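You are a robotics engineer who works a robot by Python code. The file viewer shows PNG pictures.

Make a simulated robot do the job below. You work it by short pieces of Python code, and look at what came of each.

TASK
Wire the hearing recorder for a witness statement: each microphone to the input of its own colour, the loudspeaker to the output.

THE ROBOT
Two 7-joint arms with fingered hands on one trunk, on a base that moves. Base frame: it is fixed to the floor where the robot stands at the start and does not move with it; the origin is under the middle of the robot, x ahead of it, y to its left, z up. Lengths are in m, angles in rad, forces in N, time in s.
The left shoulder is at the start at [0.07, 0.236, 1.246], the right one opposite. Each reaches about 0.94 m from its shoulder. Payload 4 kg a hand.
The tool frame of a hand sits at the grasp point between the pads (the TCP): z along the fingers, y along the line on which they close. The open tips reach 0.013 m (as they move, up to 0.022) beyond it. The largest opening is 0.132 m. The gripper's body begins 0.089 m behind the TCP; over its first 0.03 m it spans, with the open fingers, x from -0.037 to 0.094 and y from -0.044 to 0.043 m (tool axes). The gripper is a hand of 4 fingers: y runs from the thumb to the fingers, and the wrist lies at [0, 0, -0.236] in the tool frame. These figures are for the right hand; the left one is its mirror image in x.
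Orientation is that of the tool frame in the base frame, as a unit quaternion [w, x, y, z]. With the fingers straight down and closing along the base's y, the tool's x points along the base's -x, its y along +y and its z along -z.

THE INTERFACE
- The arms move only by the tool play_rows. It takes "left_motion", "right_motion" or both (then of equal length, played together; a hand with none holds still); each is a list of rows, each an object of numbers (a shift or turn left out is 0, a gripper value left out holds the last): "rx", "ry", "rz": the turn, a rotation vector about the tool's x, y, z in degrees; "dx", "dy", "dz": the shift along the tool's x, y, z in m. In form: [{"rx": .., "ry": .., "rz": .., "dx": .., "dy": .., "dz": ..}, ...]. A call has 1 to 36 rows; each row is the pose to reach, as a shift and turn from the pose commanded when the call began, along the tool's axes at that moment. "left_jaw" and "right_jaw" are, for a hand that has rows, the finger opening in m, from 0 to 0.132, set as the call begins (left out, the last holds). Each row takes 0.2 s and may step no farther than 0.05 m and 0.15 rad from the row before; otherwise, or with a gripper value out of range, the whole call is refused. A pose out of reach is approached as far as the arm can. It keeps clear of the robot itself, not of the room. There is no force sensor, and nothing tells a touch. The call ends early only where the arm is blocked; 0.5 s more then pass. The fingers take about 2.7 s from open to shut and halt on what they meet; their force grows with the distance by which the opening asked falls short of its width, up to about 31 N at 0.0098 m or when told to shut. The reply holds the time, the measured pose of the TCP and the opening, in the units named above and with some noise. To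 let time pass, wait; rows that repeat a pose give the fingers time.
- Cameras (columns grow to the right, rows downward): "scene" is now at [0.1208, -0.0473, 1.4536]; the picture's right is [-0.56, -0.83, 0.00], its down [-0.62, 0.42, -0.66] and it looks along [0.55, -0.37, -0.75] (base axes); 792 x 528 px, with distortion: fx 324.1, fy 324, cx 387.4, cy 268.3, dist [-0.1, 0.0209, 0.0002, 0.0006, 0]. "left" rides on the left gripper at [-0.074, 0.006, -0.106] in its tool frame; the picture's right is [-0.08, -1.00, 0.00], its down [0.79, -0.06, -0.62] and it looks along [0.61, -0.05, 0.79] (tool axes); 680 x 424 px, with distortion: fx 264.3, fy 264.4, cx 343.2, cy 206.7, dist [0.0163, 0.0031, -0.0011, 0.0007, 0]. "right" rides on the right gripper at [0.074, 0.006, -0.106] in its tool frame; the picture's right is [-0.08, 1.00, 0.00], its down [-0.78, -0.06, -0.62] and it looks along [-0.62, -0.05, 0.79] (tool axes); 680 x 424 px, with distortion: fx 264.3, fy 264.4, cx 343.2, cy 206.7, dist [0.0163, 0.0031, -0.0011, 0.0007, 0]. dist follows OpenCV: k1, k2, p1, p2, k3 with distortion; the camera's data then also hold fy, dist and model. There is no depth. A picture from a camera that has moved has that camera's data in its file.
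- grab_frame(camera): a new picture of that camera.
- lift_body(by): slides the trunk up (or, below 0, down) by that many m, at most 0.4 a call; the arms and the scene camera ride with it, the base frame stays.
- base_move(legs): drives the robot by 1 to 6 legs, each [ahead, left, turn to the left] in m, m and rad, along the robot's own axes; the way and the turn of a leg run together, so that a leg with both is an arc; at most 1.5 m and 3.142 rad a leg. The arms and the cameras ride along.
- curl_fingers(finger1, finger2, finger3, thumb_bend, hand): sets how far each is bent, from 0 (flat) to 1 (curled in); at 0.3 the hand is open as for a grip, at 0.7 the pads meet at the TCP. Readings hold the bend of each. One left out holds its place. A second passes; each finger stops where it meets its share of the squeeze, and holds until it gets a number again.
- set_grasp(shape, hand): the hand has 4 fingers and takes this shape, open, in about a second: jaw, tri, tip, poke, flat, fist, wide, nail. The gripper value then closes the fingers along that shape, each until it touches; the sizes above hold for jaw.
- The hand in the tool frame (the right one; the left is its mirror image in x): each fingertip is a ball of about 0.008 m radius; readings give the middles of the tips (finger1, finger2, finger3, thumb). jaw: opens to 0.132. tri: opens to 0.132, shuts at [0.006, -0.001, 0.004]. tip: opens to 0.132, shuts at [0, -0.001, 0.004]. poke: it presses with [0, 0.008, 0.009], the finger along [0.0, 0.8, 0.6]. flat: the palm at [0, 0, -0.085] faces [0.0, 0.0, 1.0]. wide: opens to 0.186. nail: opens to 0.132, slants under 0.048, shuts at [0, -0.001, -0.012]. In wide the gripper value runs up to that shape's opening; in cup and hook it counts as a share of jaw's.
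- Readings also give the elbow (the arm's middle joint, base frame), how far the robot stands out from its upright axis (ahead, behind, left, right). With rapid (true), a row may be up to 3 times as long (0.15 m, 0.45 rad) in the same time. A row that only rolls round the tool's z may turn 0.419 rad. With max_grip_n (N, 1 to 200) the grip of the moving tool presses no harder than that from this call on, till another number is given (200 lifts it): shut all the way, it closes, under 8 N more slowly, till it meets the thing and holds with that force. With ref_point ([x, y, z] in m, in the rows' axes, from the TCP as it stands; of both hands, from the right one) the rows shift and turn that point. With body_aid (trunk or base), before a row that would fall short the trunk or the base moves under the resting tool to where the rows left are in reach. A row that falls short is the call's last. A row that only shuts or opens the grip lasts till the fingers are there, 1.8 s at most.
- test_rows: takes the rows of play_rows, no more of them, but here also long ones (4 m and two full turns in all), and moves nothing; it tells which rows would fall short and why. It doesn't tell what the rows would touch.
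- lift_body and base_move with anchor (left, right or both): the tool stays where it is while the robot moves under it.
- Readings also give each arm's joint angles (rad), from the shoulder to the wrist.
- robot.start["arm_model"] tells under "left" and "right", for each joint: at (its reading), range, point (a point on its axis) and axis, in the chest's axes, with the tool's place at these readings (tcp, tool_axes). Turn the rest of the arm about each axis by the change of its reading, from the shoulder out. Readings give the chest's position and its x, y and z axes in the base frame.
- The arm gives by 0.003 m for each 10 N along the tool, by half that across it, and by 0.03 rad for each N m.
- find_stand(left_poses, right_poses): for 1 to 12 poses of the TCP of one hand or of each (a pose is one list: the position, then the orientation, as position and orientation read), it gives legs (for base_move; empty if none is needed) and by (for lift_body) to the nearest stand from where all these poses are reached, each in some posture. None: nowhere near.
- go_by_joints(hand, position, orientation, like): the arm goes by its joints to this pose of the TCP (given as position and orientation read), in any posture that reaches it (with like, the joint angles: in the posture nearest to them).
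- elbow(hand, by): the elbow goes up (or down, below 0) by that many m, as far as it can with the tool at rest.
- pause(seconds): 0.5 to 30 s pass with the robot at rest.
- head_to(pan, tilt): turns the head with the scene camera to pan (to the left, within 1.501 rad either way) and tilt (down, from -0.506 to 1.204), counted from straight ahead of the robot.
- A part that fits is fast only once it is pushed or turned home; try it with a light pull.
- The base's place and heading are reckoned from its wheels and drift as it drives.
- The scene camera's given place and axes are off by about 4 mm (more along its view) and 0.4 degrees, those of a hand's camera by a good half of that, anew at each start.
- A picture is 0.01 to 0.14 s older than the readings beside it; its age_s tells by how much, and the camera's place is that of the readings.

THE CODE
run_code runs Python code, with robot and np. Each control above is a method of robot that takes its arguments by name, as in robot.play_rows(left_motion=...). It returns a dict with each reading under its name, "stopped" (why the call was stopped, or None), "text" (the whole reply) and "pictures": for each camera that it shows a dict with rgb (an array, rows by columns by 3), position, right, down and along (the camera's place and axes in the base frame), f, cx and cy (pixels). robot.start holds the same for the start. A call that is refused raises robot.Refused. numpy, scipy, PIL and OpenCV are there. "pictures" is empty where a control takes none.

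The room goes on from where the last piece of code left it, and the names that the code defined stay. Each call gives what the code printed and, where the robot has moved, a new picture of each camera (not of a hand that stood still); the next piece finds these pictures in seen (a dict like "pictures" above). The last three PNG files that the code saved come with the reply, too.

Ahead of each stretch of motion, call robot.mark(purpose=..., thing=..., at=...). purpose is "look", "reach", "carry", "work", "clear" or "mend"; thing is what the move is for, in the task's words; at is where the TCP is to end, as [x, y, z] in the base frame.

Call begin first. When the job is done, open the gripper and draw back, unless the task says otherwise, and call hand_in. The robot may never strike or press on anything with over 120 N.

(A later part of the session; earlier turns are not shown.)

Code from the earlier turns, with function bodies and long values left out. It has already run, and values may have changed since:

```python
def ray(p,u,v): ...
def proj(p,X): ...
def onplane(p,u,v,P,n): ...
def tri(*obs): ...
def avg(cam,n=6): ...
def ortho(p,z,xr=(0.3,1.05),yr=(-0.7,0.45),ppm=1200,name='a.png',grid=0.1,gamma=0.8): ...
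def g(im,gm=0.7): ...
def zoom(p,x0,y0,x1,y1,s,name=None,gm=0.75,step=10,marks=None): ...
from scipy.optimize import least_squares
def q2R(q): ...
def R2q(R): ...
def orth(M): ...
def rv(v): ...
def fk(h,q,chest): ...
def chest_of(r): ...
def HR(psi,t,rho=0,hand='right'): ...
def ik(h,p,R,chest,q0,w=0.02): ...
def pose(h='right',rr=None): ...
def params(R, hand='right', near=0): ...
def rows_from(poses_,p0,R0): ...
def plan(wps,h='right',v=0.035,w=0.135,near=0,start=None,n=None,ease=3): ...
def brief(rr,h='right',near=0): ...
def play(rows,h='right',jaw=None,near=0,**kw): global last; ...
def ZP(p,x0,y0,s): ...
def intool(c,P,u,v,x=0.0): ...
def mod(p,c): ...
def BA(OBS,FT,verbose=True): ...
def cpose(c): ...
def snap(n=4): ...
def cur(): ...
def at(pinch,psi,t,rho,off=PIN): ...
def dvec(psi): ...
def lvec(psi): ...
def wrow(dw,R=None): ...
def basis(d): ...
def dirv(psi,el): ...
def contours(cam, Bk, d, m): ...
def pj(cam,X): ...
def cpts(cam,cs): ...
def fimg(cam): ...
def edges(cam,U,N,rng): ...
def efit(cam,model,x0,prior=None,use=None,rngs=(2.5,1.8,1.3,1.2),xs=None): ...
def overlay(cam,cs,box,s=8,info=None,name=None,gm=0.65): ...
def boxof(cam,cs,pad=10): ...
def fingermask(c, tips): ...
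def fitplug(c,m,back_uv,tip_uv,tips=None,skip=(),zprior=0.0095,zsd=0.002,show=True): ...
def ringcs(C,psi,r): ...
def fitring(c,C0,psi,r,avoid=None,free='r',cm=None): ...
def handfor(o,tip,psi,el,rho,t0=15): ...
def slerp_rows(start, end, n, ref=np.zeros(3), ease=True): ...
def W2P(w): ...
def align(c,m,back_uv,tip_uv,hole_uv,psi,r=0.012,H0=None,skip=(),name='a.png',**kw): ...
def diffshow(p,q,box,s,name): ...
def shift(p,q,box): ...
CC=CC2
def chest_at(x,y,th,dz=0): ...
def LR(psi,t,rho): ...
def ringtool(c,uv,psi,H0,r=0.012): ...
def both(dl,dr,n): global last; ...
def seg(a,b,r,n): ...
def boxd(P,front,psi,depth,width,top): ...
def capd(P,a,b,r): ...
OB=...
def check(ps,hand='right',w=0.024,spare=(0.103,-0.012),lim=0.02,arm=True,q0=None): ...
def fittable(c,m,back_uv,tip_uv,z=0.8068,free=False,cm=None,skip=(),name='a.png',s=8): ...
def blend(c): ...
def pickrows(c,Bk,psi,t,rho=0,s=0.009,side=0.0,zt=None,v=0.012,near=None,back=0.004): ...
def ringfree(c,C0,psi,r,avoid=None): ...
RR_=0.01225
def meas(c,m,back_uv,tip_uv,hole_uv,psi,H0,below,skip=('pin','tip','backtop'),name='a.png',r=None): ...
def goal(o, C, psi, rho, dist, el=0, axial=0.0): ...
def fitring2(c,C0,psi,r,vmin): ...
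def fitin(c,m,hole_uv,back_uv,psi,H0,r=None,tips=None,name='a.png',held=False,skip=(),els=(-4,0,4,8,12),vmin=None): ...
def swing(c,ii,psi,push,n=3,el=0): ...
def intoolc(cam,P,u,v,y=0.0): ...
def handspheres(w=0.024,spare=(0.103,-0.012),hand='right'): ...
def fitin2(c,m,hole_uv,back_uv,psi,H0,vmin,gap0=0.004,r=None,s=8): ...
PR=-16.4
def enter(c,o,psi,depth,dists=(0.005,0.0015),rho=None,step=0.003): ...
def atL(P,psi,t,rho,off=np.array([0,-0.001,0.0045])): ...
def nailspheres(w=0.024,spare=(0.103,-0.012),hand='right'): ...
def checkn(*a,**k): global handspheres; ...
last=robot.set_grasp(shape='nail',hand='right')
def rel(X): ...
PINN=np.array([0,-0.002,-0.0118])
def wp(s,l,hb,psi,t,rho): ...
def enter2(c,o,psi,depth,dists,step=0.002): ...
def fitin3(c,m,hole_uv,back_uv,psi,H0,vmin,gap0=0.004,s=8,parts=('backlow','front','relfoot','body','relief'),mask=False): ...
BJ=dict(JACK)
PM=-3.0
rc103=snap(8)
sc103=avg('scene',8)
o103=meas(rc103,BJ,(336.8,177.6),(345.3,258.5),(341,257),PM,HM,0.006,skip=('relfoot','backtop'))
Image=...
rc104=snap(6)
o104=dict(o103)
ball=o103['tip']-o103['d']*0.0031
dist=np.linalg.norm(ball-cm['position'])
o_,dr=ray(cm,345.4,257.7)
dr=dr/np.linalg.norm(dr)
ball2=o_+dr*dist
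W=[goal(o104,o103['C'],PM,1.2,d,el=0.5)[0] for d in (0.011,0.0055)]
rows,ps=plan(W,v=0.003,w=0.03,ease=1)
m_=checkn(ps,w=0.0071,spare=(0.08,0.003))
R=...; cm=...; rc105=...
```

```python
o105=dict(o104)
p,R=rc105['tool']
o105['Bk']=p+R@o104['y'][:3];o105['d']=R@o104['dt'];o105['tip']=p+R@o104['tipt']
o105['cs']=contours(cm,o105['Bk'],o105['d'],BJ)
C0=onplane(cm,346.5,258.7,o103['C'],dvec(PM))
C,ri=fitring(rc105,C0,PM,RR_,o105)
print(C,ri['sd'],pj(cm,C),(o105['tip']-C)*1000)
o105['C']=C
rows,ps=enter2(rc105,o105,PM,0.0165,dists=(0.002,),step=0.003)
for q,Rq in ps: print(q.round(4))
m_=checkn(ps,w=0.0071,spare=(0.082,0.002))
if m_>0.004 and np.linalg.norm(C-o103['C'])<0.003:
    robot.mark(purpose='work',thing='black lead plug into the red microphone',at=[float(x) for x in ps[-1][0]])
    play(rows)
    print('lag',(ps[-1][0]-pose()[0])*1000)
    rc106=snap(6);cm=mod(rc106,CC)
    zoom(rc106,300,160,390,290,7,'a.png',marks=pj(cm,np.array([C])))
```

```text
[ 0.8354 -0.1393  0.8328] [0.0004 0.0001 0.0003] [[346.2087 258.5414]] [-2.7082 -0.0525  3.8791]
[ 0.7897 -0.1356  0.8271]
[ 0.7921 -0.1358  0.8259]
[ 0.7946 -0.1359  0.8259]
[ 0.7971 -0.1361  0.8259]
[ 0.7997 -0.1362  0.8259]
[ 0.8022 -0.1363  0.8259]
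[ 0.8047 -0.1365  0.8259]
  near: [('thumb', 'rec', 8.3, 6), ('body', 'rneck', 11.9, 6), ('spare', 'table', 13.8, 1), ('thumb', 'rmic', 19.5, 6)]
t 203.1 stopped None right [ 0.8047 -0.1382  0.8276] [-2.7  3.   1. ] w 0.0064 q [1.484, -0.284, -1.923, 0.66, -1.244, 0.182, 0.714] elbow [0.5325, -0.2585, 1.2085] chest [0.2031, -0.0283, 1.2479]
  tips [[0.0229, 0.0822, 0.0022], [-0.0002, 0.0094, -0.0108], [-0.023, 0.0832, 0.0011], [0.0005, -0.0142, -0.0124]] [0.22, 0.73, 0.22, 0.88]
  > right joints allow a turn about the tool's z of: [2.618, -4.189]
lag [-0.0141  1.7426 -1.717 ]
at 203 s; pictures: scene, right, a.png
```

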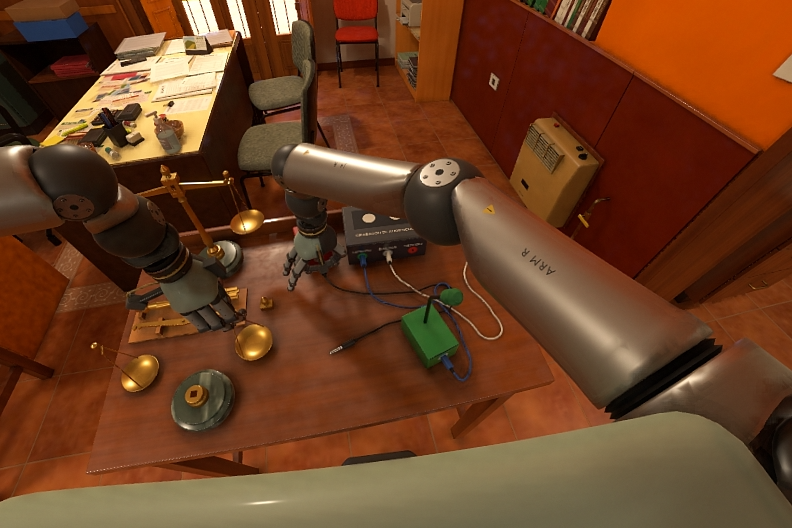

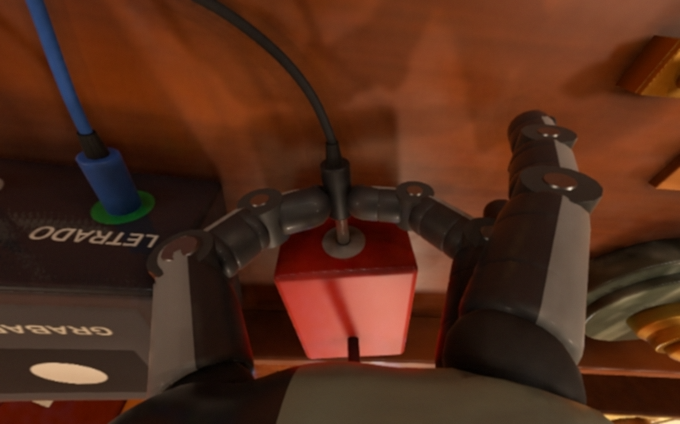

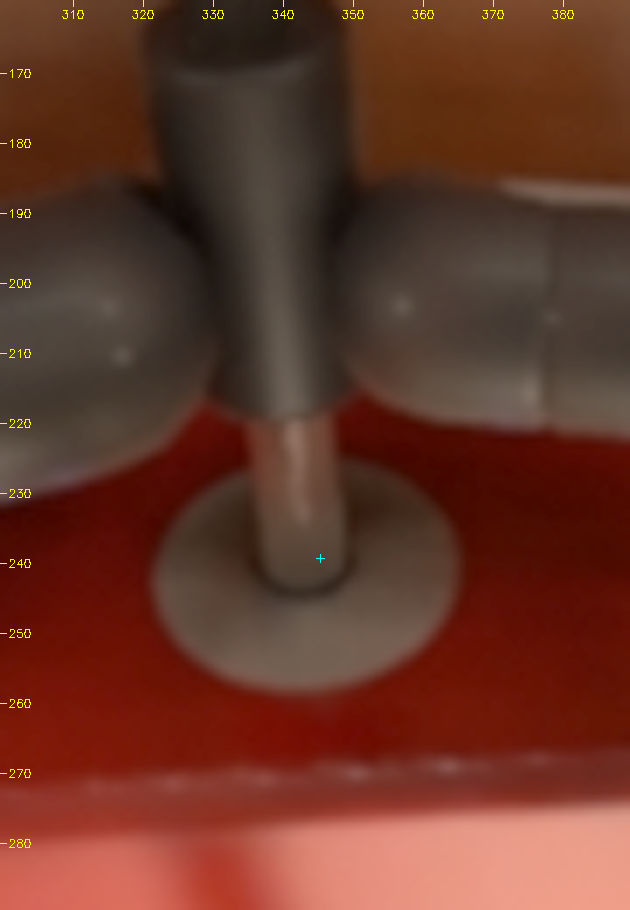

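```python
a=zoom(rc105,260,130,440,380,5);b=zoom(rc106,260,130,440,380,5)
Image.fromarray(np.hstack([a,b])).save('b.png')
sc106=avg('scene',6)
diffshow(sc103,sc106,(260,190,380,310),7,'c.png')
f106=fitin3(rc106,BJ,(343,240),(335.5,171),PM,C,222,gap0=0.022,mask=True)
```

```text
ring [ 0.8356 -0.1405  0.8334] gap 19.3 mm heading -2.7 elev 0.1 back in tool [14.9 -1.6 -5.3] hole in tool [-32.1  -1.5  -3. ]
at 203 s; pictures: b.png, c.png, a.png
```

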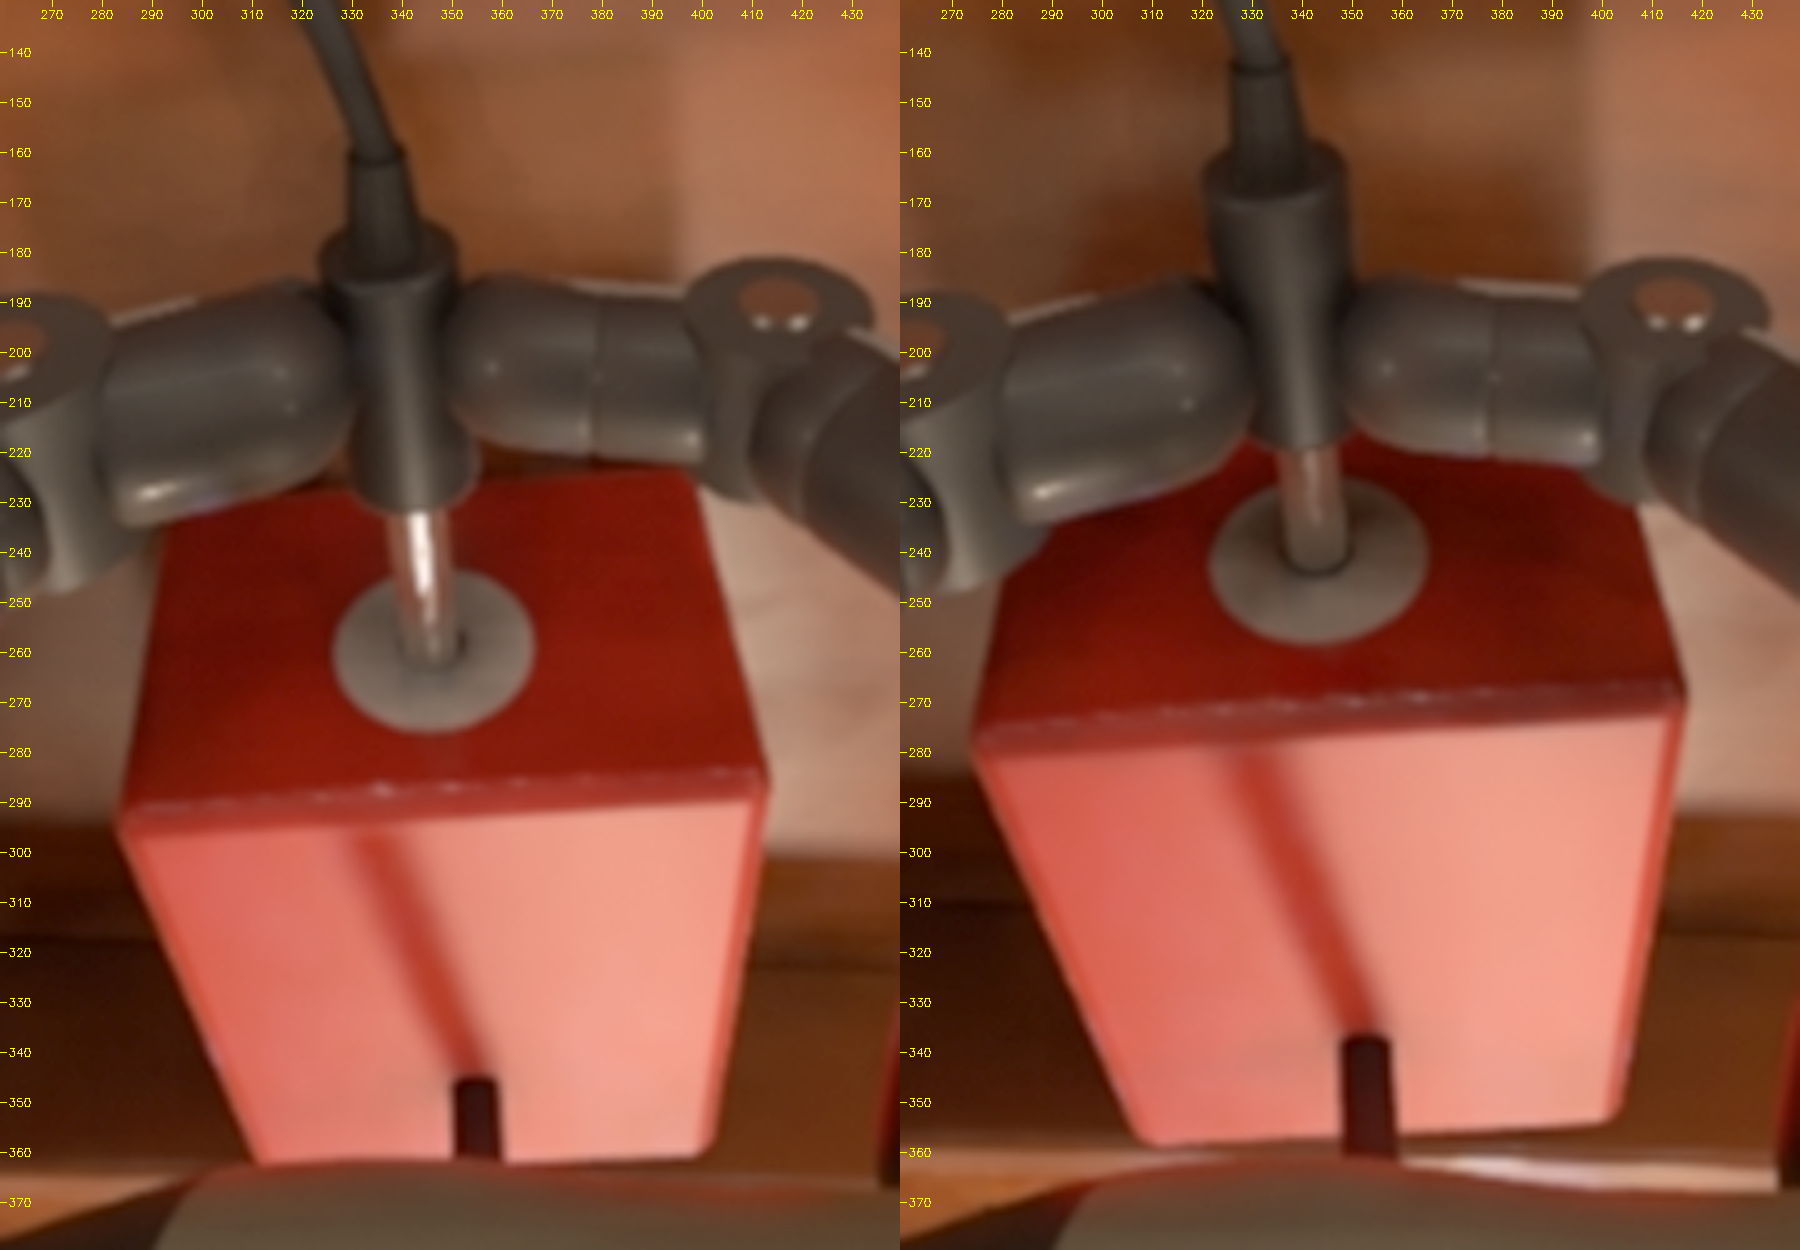

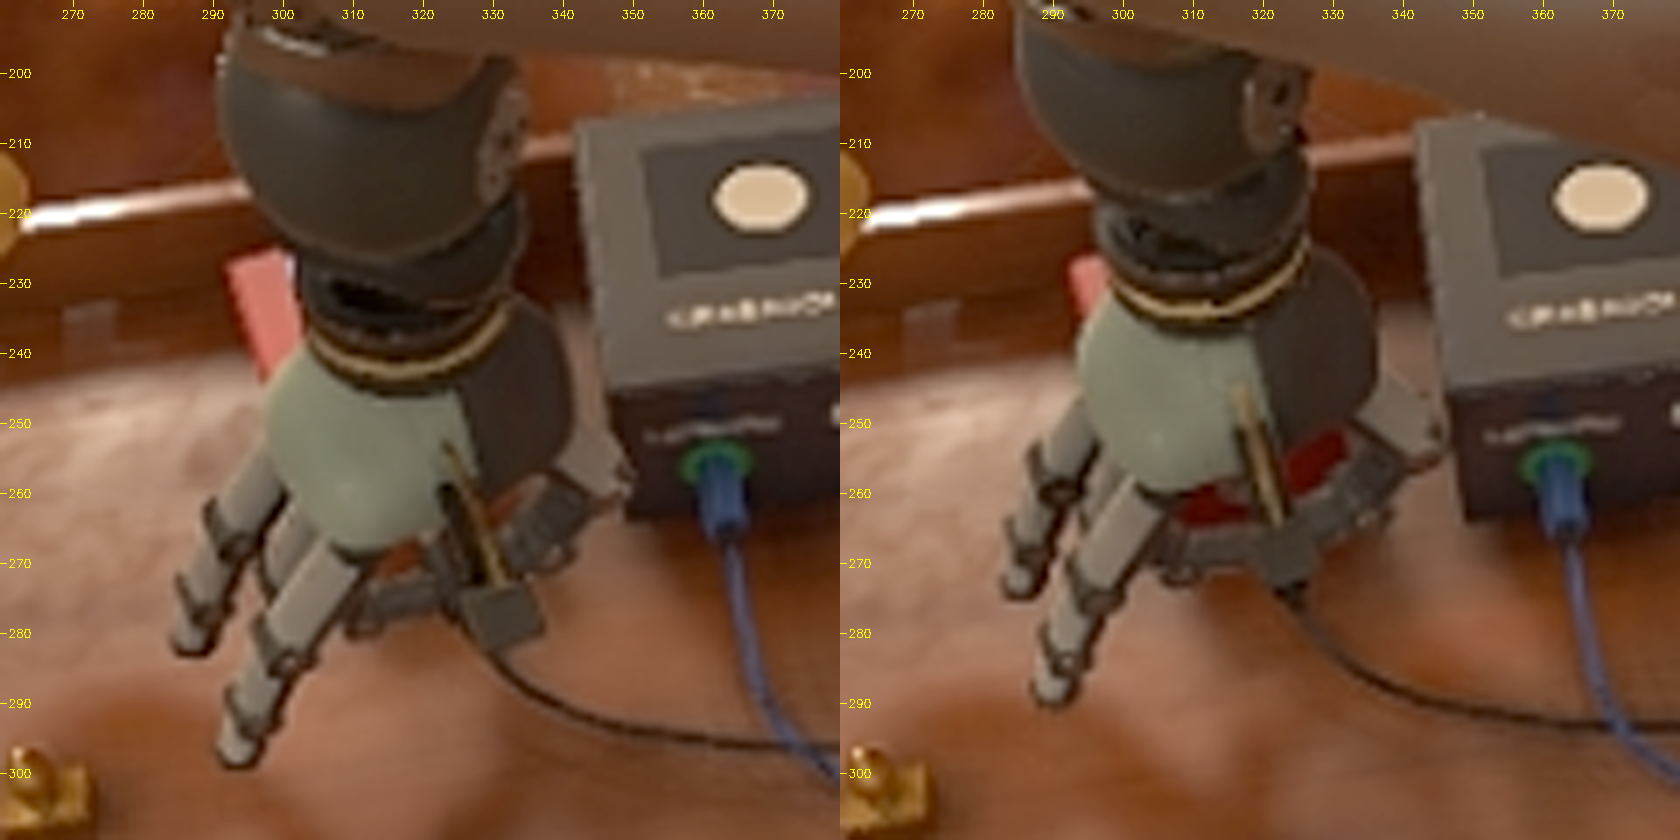

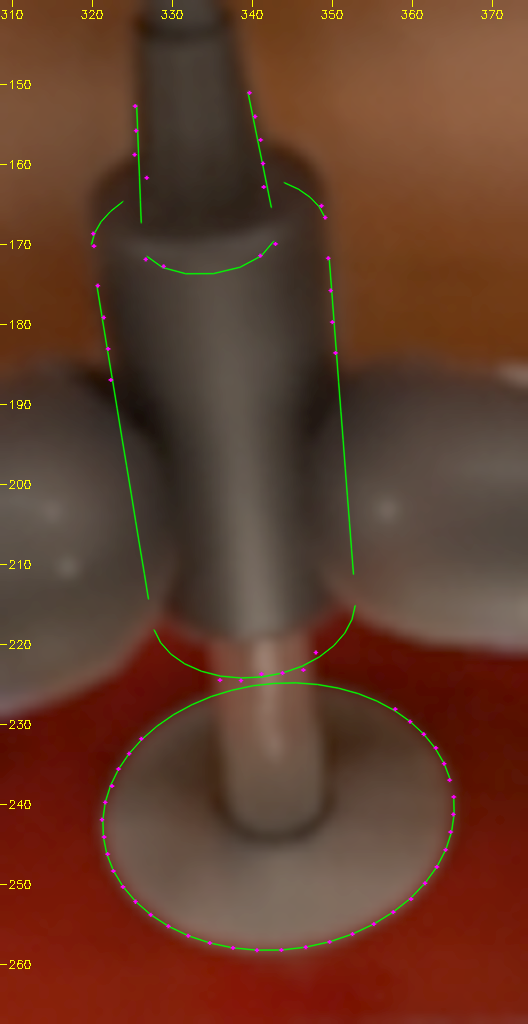

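```python
f106=fitin3(rc106,BJ,(343,240),(334.6,166.5),PM,C,222,gap0=0.023,mask=True)
print(last['text'])
```

```text
ring [ 0.8356 -0.1405  0.8334] gap 21.9 mm heading -2.7 elev -0.5 back in tool [17.5 -1.5 -6. ] hole in tool [-32.1  -1.5  -3. ]
time: 203.1
left_position: [0.6786, 0.0584, 0.9591]
left_orientation: [-0.053, -0.676, 0.734, -0.045]
left_width: 0.0009
left_shape: jaw
left_bend: [0.73, 0.66, 0.71, 0.69]
left_fingertips: [[-0.023, 0.0024, 0.0033], [0.0002, 0.0136, 0.0071], [0.0243, 0.0049, 0.0042], [0.0, -0.0105, 0.002]]
left_joint angles: [2.094, 0.99, -2.133, 2.243, -1.169, 0.166, -0.106]
left_elbow: [0.6142, 0.3701, 1.34]
right_position: [0.8047, -0.1382, 0.8276]
right_orientation: [0.026, 0.024, 0.999, 0.008]
right_width: 0.0064
right_shape: nail
right_bend: [0.22, 0.73, 0.22, 0.88]
right_fingertips: [[0.0229, 0.0822, 0.0022], [-0.0002, 0.0094, -0.0108], [-0.023, 0.0832, 0.0011], [0.0005, -0.0142, -0.0124]]
right_joint angles: [1.484, -0.284, -1.923, 0.66, -1.244, 0.182, 0.714]
right_elbow: [0.5325, -0.2585, 1.2085]
right joints allow a turn about the tool's z of: [2.618, -4.189]
trunk travel left (down, up): [-0.724, 0.216]
robot x, y, heading: [0.1978, -0.032, -0.332]
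stands out: [0.656, 0.288, 0.591, 0.305]
chest position: [0.2031, -0.0283, 1.2479]
chest axes: [[0.9455, -0.3255, -0.0034], [0.3255, 0.9456, -0.0019], [0.0038, 0.0007, 1.0]]
head pan, tilt: [-0.122, 0.92]
at 203 s; pictures: a.png
```

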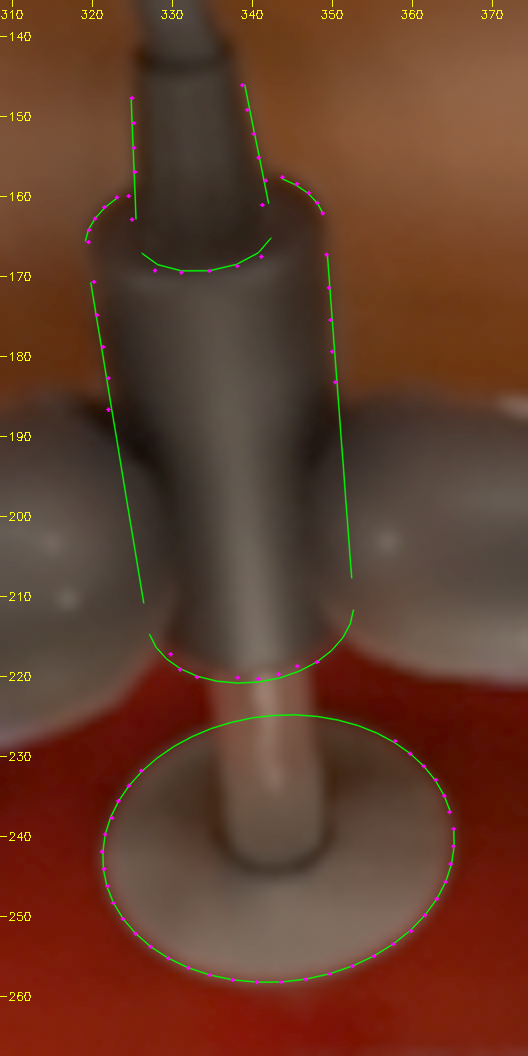

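```python
p0,R0=pose()
rows=[wrow(dvec(-2.8)*x+np.array([0,0.0002,-0.0004])*x/0.005) for x in (0.0015,0.0033,0.005)]
robot.mark(purpose='work',thing='black lead plug into the red microphone',at=[float(x) for x in p0+dvec(-2.8)*0.005])
play(rows)
print((pose()[0]-p0)*1000)
rc107=snap(6)
zoom(rc107,300,130,390,280,6,'b.png')
f107=fitin3(rc107,BJ,(343,234.5),(334.6,166.5),PM,f106['C'],222,gap0=0.017,mask=True)
```

```text
t 204.0 stopped None right [ 0.8096 -0.1381  0.8264] [-2.7  3.   1. ] w 0.0061 q [1.478, -0.312, -1.944, 0.599, -1.241, 0.211, 0.689] elbow [0.5322, -0.2519, 1.2066] chest [0.2017, -0.0275, 1.2474]
  tips [[0.0229, 0.0822, 0.0022], [-0.0002, 0.0094, -0.0108], [-0.023, 0.0832, 0.0011], [0.0005, -0.0142, -0.0124]] [0.22, 0.73, 0.22, 0.57]
  > right joints allow a turn about the tool's z of: [2.793, -4.189]
[ 4.9  0.1 -1.2]
ring [ 0.8363 -0.1396  0.8323] gap 17.3 mm heading -2.5 elev 2.5 back in tool [16.8 -1.8 -4.1] hole in tool [-28.3  -1.6  -3.7]
at 204 s; pictures: scene, right, b.png, a.png
```

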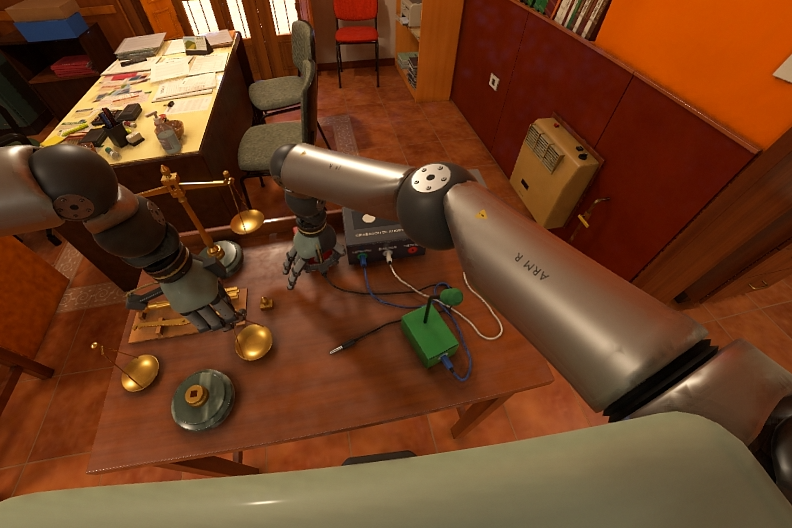

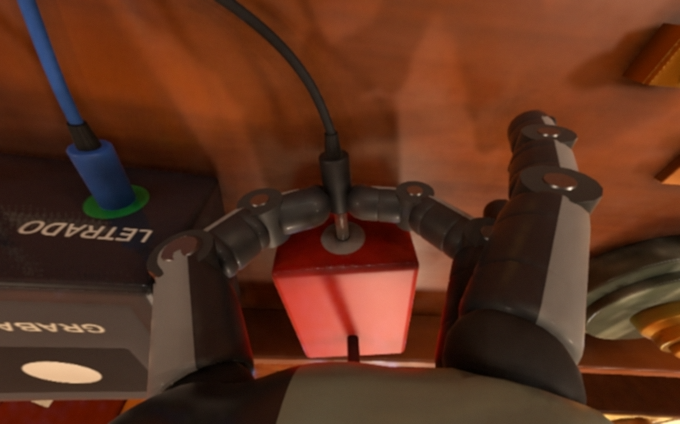

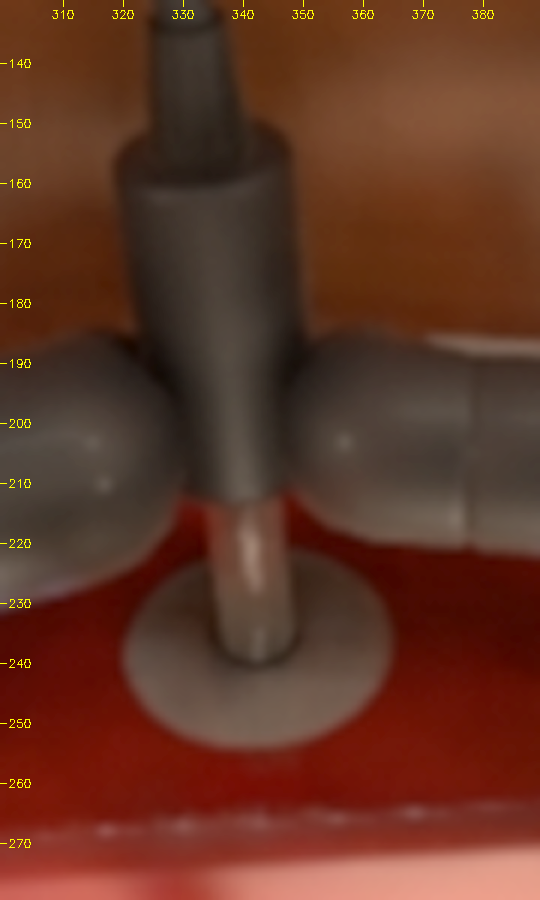

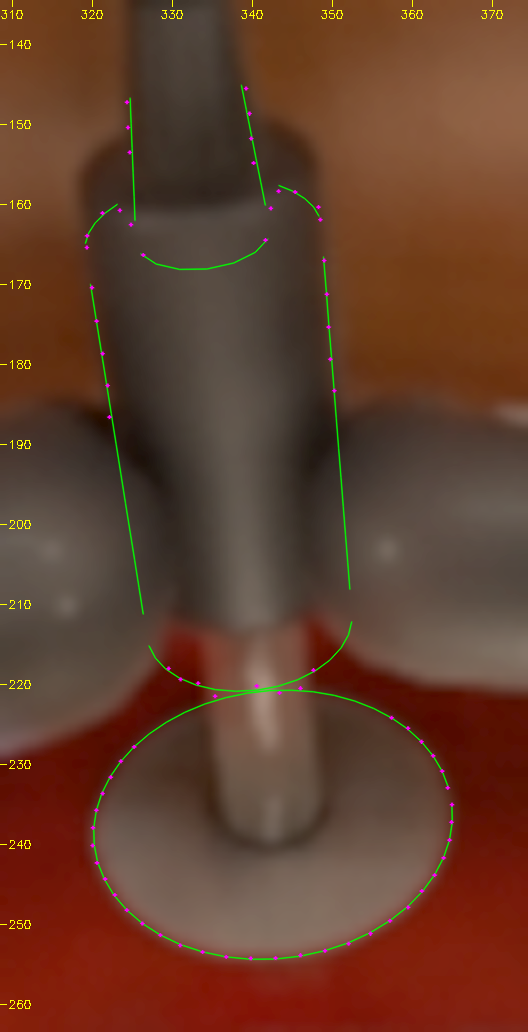

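```python
f107=fitin3(rc107,BJ,(342,236),(333.3,157.5),PM,f106['C'],219,gap0=0.022,mask=True)
p0,R0=pose()
for w in (0.0061,0.014,0.02,0.026):
    checkn([(p0,R0)],w=w,spare=(0.083,0.002))
cm=mod(rc107,CC)
# recorder front-left vertical edge
E=np.array([0.7815,-0.3035,0])+lvec(PR)*0.098
zoom(rc107,120,130,300,360,5,'b.png',marks=pj(cm,np.array([E+[0,0,z] for z in (0.801,0.82,0.84,0.86,0.882)])))
print(E)
```

```text
ring [ 0.8363 -0.1396  0.8323] gap 21.4 mm heading -2.7 elev 1.6 back in tool [20.9 -1.6 -4.9] hole in tool [-28.3  -1.6  -3.7]
  near: [('thumb', 'rec', 6.3, 0), ('body', 'rneck', 7.1, 0), ('spare', 'table', 14.1, 0), ('thumb', 'rmic', 14.5, 0), ('spare', 'rmic', 19.8, 0), ('finger', 'rmic', 19.9, 0)]
  near: [('thumb', 'rec', 4.3, 0), ('body', 'rneck', 7.1, 0), ('spare', 'table', 14.1, 0), ('thumb', 'rmic', 14.4, 0), ('spare', 'rmic', 19.8, 0), ('finger', 'rmic', 19.9, 0)]
  near: [('thumb', 'rec', 2.8, 0), ('body', 'rneck', 7.1, 0), ('spare', 'table', 14.1, 0), ('thumb', 'rmic', 14.5, 0), ('spare', 'rmic', 19.8, 0), ('finger', 'rmic', 20.0, 0)]
  near: [('thumb', 'rec', 1.3, 0), ('body', 'rneck', 7.1, 0), ('spare', 'table', 14.1, 0), ('thumb', 'rmic', 14.9, 0), ('spare', 'rmic', 19.8, 0)]
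[ 0.8092 -0.2095  0.    ]
at 204 s; pictures: a.png, b.png
```

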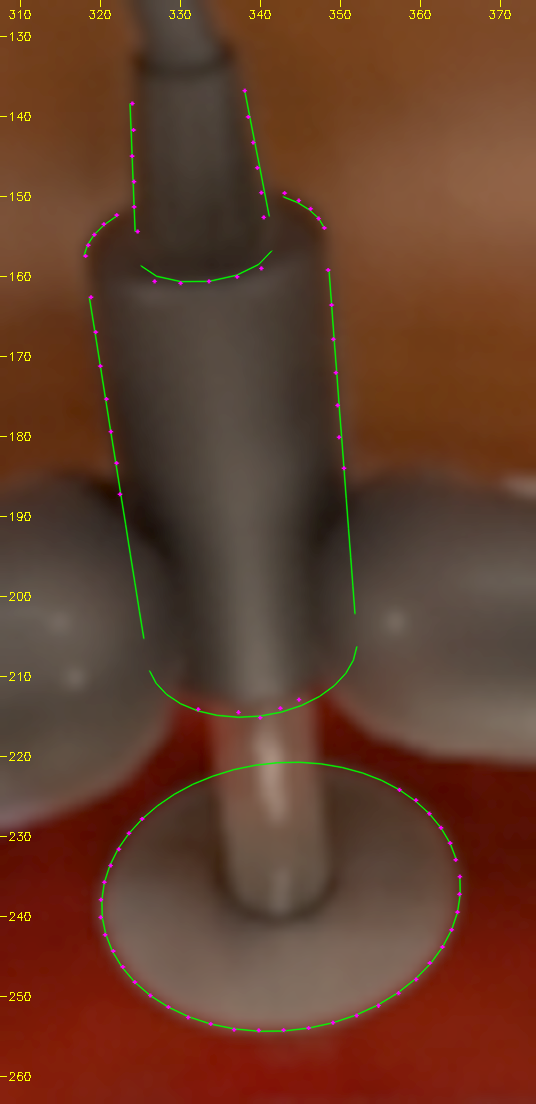

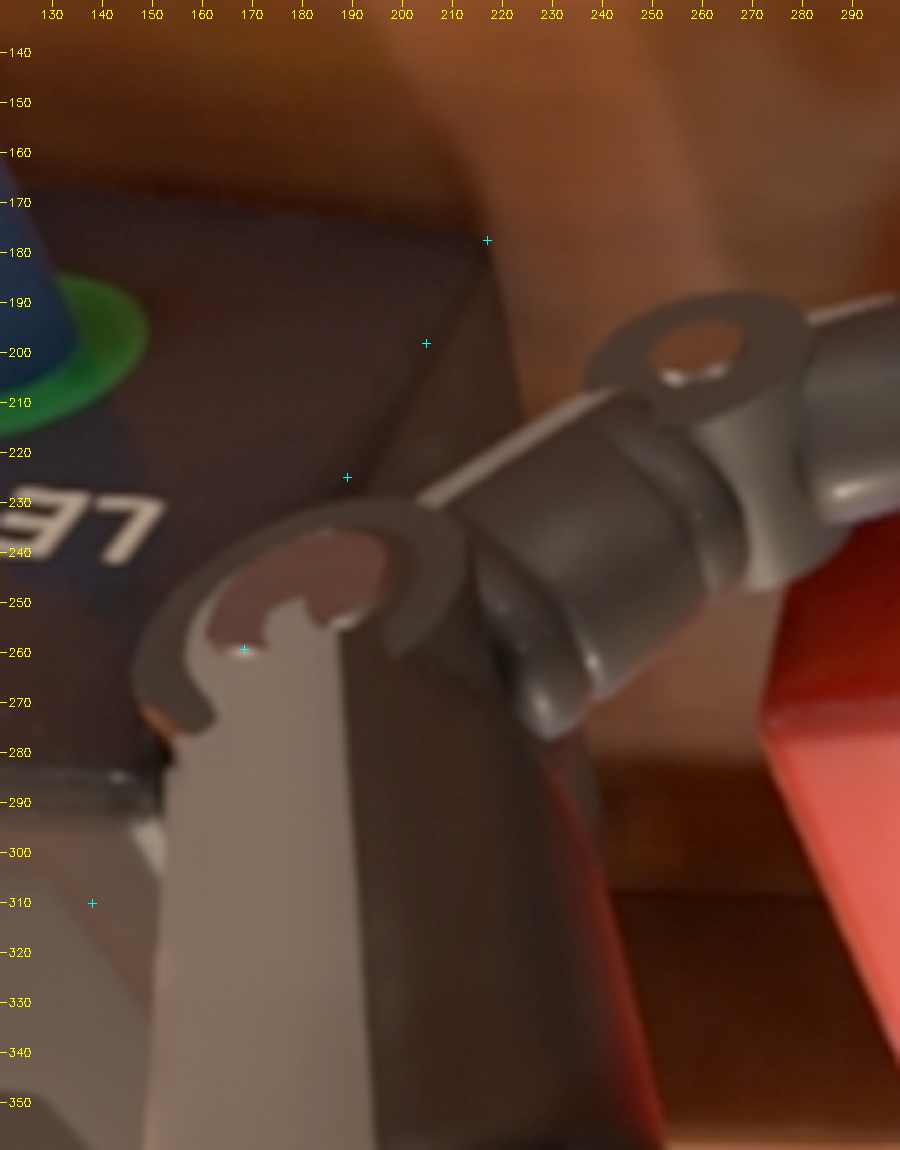

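```python
Cm=np.array([0.836,-0.1399,0.8326]);dm=dirv(-2.7,1.6)
Bm=Cm-dm*(0.0214+0.0278)
p0,R0=pose()
w1=at(Bm+dm*0.008+np.array([0,0,0.002]),-2.7,5.5,0.7,PINN)
w2=at(Bm-dm*0.0075,-2.7,9,0.6,PINN)
rows,ps=plan([w1,w2],v=0.007,w=0.04,ease=2)
for q,Rq in ps: print(q.round(4),params(Rq).round(1),(q+Rq@PINN).round(4))
m_=checkn(ps,w=0.021,spare=(0.083,0.002))
# reach test for the whole push
pe=[(ps[-1][0]+dvec(-2.8)*x,ps[-1][1]) for x in (0.02,0.04,0.05,0.06,0.065)]
r=robot.test_rows(right_motion=rows_from(ps+pe,p0,R0));print(r['text'][:600])
for x in pe: checkn([x],w=0.003,spare=(0.083,0.002),lim=0.012)
```

```text
[ 0.8078 -0.1377  0.8256] [-2.7  3.3  0.9] [ 0.8071 -0.1399  0.8374]
[ 0.8043 -0.137   0.8242] [-2.7  3.9  0.8] [ 0.8033 -0.1391  0.8359]
[ 0.7987 -0.1361  0.8224] [-2.7  5.   0.7] [ 0.7976 -0.1382  0.8341]
[ 0.793  -0.1357  0.8211] [-2.7  6.2  0.7] [ 0.7916 -0.1377  0.8328]
[ 0.7872 -0.1353  0.82  ] [-2.7  7.5  0.6] [ 0.7855 -0.1374  0.8317]
[ 0.7833 -0.1352  0.8196] [-2.7  8.5  0.6] [ 0.7814 -0.1373  0.8312]
[ 0.7813 -0.1352  0.8194] [-2.7  9.   0.6] [ 0.7794 -0.1372  0.831 ]
  near: [('thumb', 'rec', 3.3, 0), ('spare', 'table', 4.2, 6), ('body', 'rneck', 9.9, 0), ('thumb', 'rmic', 16.4, 0)]
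every row is in reach
right fingertips at the last pose, as now bent (base frame): [[0.828, -0.056, 0.814], [0.845, -0.129, 0.829], [0.874, -0.057, 0.822], [0.844, -0.153, 0.83]]
  near: [('spare', 'table', 4.2, 0)]
  near: [('spare', 'table', 4.2, 0), ('thumb', 'rmic', 5.0, 0), ('thumb', 'rec', 8.9, 0), ('finger', 'rmic', 10.4, 0)]
  near: [('thumb', 'rmic', -5.0, 0), ('finger', 'rmic', 0.4, 0), ('spare', 'table', 4.2, 0), ('body', 'rneck', 7.6, 0), ('thumb', 'rec', 9.9, 0)]
  near: [('thumb', 'rmic', -15.0, 0), ('finger', 'rmic', -9.6, 0), ('body', 'rneck', -2.2, 0), ('spare', 'table', 4.2, 0)]
  near: [('thumb', 'rmic', -18.6, 0), ('finger', 'rmic', -14.6, 0), ('body', 'rneck', -7.1, 0), ('spare', 'table', 4.2, 0)]
at 204 s; pictures: scene
```

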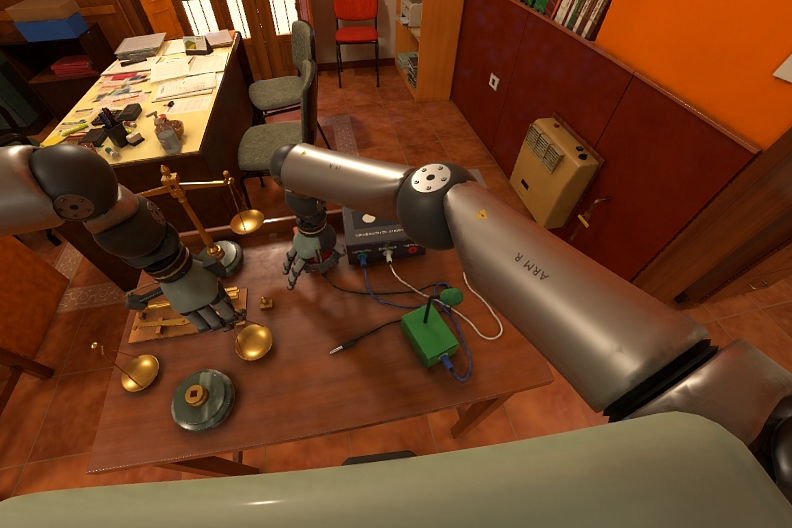

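```python
w1=at(Bm+dm*0.008+np.array([0,0,0.002]),-2.7,5.2,1.0,PINN)
w2=at(Bm-dm*0.0075,-2.7,8.5,1.2,PINN)
rows,ps=plan([w1,w2],v=0.007,w=0.04,ease=2)
checkn(ps,w=0.021,spare=(0.083,0.002))
robot.mark(purpose='reach',thing='sleeve of the black plug in the red microphone',at=[float(x) for x in ps[-1][0]])
play([dict(dx=0.0)]+rows,jaw=0.021)
print('err',(pose()[0]-ps[-1][0])*1000)
rc108=snap(6)
zoom(rc108,290,160,400,300,7,'b.png')
```

```text
near: [('thumb', 'rec', 3.2, 0), ('spare', 'table', 5.3, 6), ('body', 'rneck', 9.8, 0), ('thumb', 'rmic', 16.4, 0)]
t 207.1 stopped None right [ 0.7812 -0.1341  0.8175] [-2.9  8.8  1.4] w 0.0214 q [1.504, -0.096, -1.873, 1.093, -1.166, -0.037, 0.932] elbow [0.5309, -0.3238, 1.2119] chest [0.2033, -0.0287, 1.2421]
  tips [[0.0231, 0.0973, -0.0088], [-0.0001, 0.018, -0.0107], [-0.0233, 0.103, -0.0119], [0.0, -0.02, -0.0117]] [0.05, 0.69, 0.01, 0.53]
  > right joints allow a turn about the tool's z of: [2.269, -4.363]
err [-0.0329  0.9708 -1.8909]
at 207 s; pictures: scene, right, b.png
```

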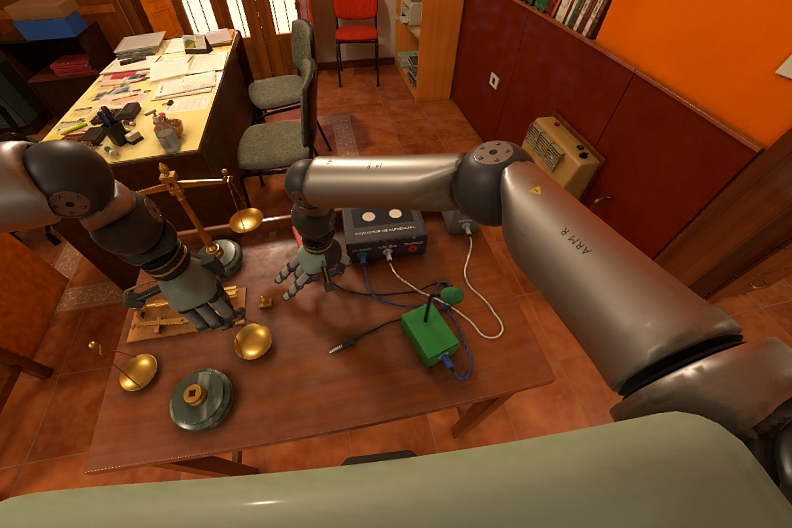

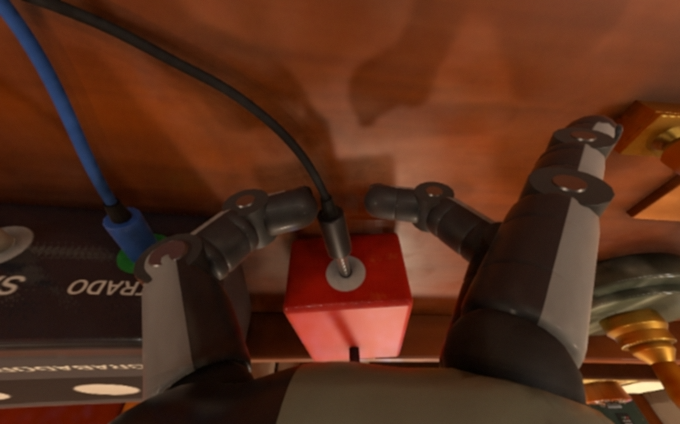

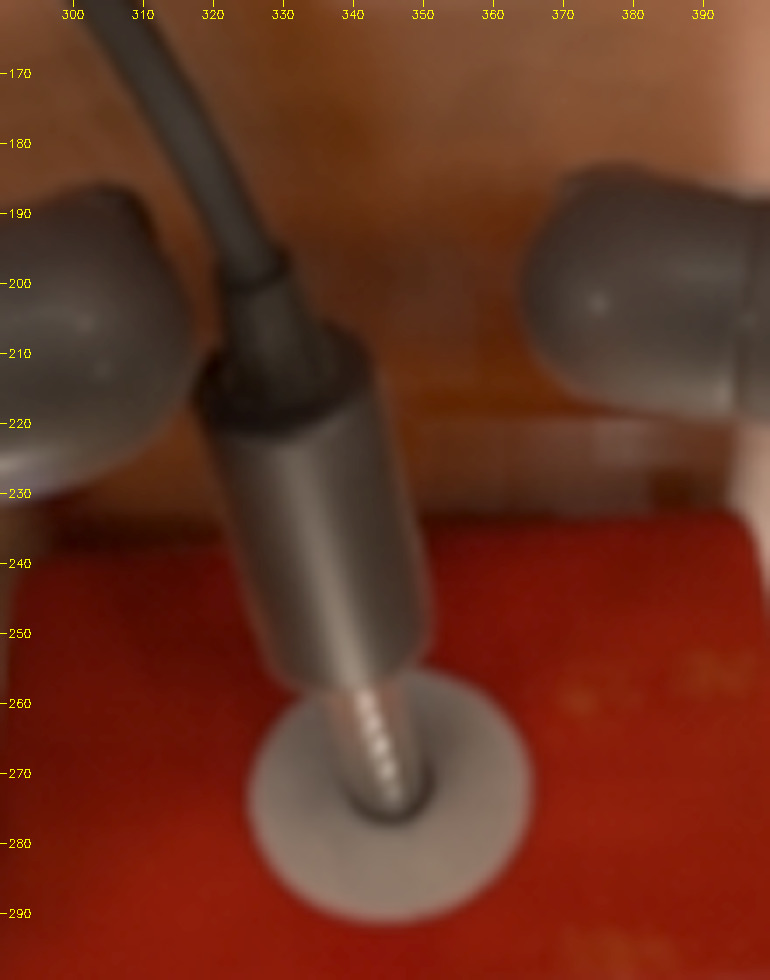

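```python
f108=fitin3(rc108,BJ,(345.3,272),(330.3,214),PM,Cm,256,gap0=0.021,mask=True)
print(f108)
```

```text
ring [ 0.8338 -0.139   0.8332] gap 19.0 mm heading 2.5 elev 9.1 back in tool [-10.2  -6.6  -5. ] hole in tool [-56.8  -2.3  -5.4]
{'C': array([ 0.8338, -0.139 ,  0.8332]), 'd': array([0.9864, 0.0428, 0.1589]), 'Bk': array([ 0.7876, -0.141 ,  0.8258]), 'gap': np.float64(0.019023915649920144)}
at 207 s; pictures: a.png
```

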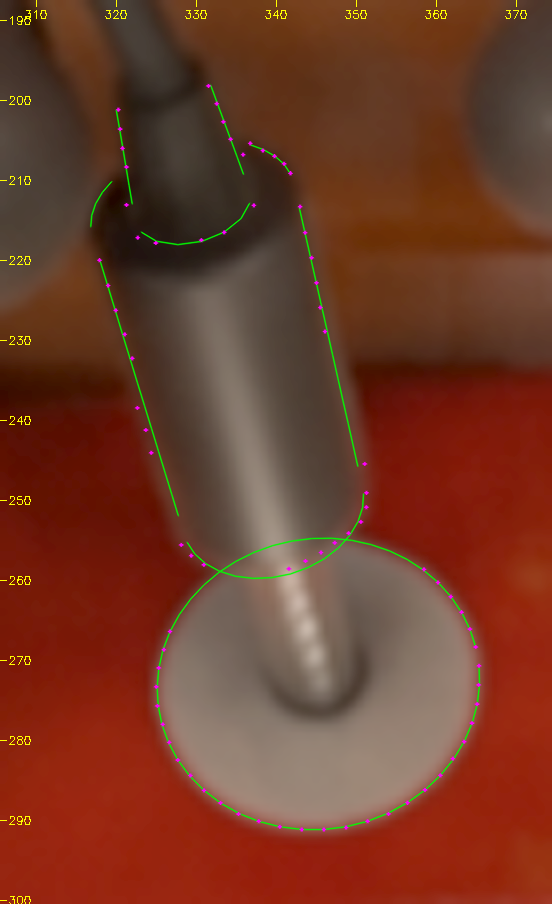

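```python
cm=mod(rc108,CC);p,R=rc108['tool']
def fitin4(c,m,C,back_uv,psi,gap0,parts=('backlow','backtop','front','relfoot','body','relief'),mask=True,name=None,s=8):
    cm=mod(c,CC);p,R=c['tool']
    def model(y):
        d=dirv(y[1],y[2]);return [k for k in contours(cm,C-d*(y[0]+m['Lb']),d,m) if k[0] in parts]
    a=least_squares(lambda a:pj(cm,C-dirv(a[0],a[1])*(gap0+m['Lb']))[0]-back_uv,[psi,0]).x
    y,info=efit(cm,model,[gap0,a[0],a[1]],xs=[.001,1,1],rngs=(1.8,1.5,1.2,1.0),use=fingermask(c,last['right_fingertips']) if mask else None)
    d=dirv(y[1],y[2]);Bk=C-d*(y[0]+m['Lb'])
    print('init',a.round(1),'gap %.1f mm heading %.1f elev %.1f'%(y[0]*1000,y[1],y[2]),'sd',info['sd'].round(4),'rms %.2f'%np.sqrt(np.average(info['res']**2,weights=info['W'])),'back in tool',(R.T@(Bk-p)*1000).round(1))
    im=overlay(cm,model(y),boxof(cm,model(y),12),s,info,name)
    return dict(C=C,d=d,Bk=Bk,gap=y[0],im=im)
Cc=onplane(cm,*pj(cm,f108['C'])[0],np.array([0.8352,-0.14,0.83]),dvec(PM));print(Cc)
F=[fitin4(rc108,BJ,Cc,(329.8,214),PM,g_,name=n) for g_,n in ((0.0195,'a.png'),(0.0215,'b.png'),(0.0235,'c.png'))]
```

```text
[ 0.8352 -0.1391  0.8324]
init [2.3 8.3] gap 20.2 mm heading 2.3 elev 8.2 sd [0.0003 0.0874 0.4122] rms 0.36 back in tool [-10.3  -6.7  -4.8]
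init [1.7 5.6] gap 20.3 mm heading 2.3 elev 8.1 sd [0.0003 0.0867 0.4101] rms 0.39 back in tool [-10.2  -6.7  -4.9]
init [1.3 3.2] gap 20.3 mm heading 2.2 elev 7.9 sd [0.0003 0.0906 0.4287] rms 0.39 back in tool [-10.2  -6.6  -5.1]
at 207 s; pictures: a.png, b.png, c.png
```

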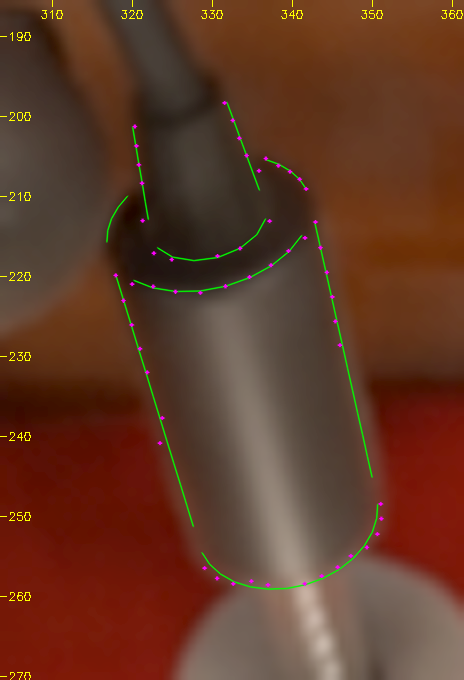

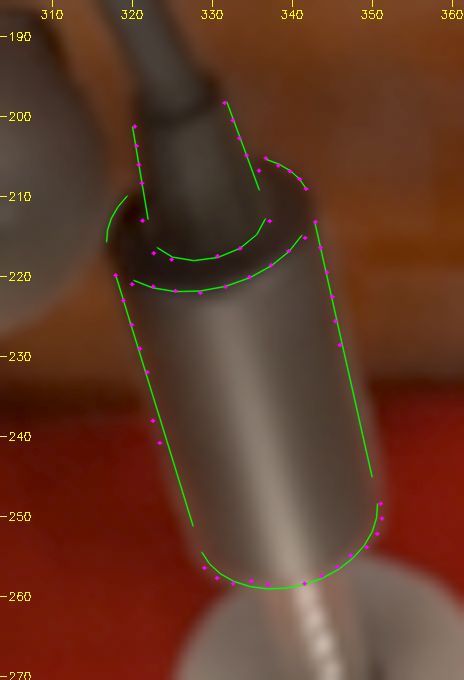

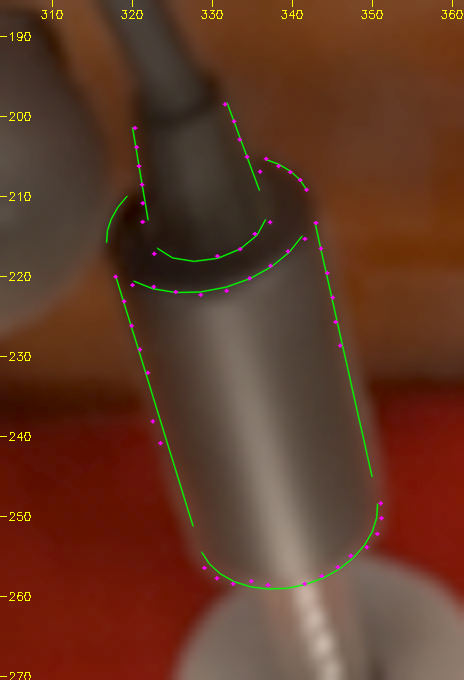

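```python
print(rc108['tool'][0],params(rc108['tool'][1]),rc108['spread'])
r=robot.grab_frame(camera='right');print([k for k in r.keys()]);print(r['text'][:700])
print(F[1]['Bk'],rc107['tool'][0],rc106['tool'][0],rc105['tool'][0])
```

```text
[ 0.7786 -0.1338  0.8194] [-2.7543  8.63    1.2452] [0. 0. 0.]
['stopped', 'text', 'taken', 'pictures']
taken
[ 0.7877 -0.141   0.8257] [ 0.8083 -0.1366  0.8271] [ 0.8038 -0.1374  0.8288] [ 0.7855 -0.1356  0.8297]
at 207 s; pictures: none, as the robot has not moved
```

```python
p0,R0=pose()
Pn=p0+R0@np.array([-0.0027,-0.0035,-0.0052])
w1=at(Pn,-2.7,7.5,3.8,PINN)
rows,ps=plan([w1],v=0.003,w=0.03,ease=1)
for q,Rq in ps: print(q.round(4),params(Rq).round(1),(q+Rq@PINN).round(4))
m_=checkn(ps,w=0.021,spare=(0.083,0.002))
robot.mark(purpose='reach',thing='sleeve of the black plug in the red microphone',at=[float(x) for x in ps[-1][0]])
play(rows)
play([dict(dx=0.0)],jaw=0.0,max_grip_n=6)
rc109=snap(6)
zoom(rc109,290,160,400,300,7,'b.png')
```

```text
[ 0.7818 -0.1343  0.8165] [-2.9  8.6  1.8] [ 0.7799 -0.1365  0.8281]
[ 0.7829 -0.1346  0.8145] [-2.8  8.1  2.6] [ 0.7811 -0.1371  0.826 ]
[ 0.784  -0.135   0.8124] [-2.7  7.7  3.4] [ 0.7823 -0.1376  0.824 ]
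[ 0.7846 -0.1351  0.8114] [-2.7  7.5  3.8] [ 0.7829 -0.1378  0.823 ]
  near: [('spare', 'table', 1.5, 3), ('thumb', 'table', 11.7, 3), ('finger', 'table', 15.1, 3)]
t 208.4 stopped None right [ 0.7851 -0.1361  0.8136] [-2.8  7.5  3.5] w 0.0213 q [1.489, -0.089, -1.868, 1.052, -1.145, 0.005, 0.89] elbow [0.5295, -0.3281, 1.2049] chest [0.2034, -0.0285, 1.2421]
  tips [[0.0231, 0.0973, -0.0088], [-0.0001, 0.018, -0.0107], [-0.0233, 0.103, -0.0119], [0.0, -0.02, -0.0117]] [0.05, 0.69, 0.01, 0.53]
  > right joints allow a turn about the tool's z of: [2.443, -4.363]
t 210.1 stopped None right [ 0.7846 -0.1363  0.8135] [-2.8  7.5  3.5] w 0.0035 q [1.489, -0.089, -1.868, 1.054, -1.145, 0.003, 0.892] elbow [0.5295, -0.3281, 1.2049] chest [0.2031, -0.0285, 1.2421]
  tips [[0.023, 0.0922, -0.0037], [-0.0001, 0.0062, -0.0107], [-0.0235, 0.0941, -0.0044], [0.001, -0.0148, -0.0128]] [0.1, 0.75, 0.1, 0.89]
  > right joints allow a turn about the tool's z of: [2.443, -4.363]
at 210 s; pictures: scene, right, b.png
```

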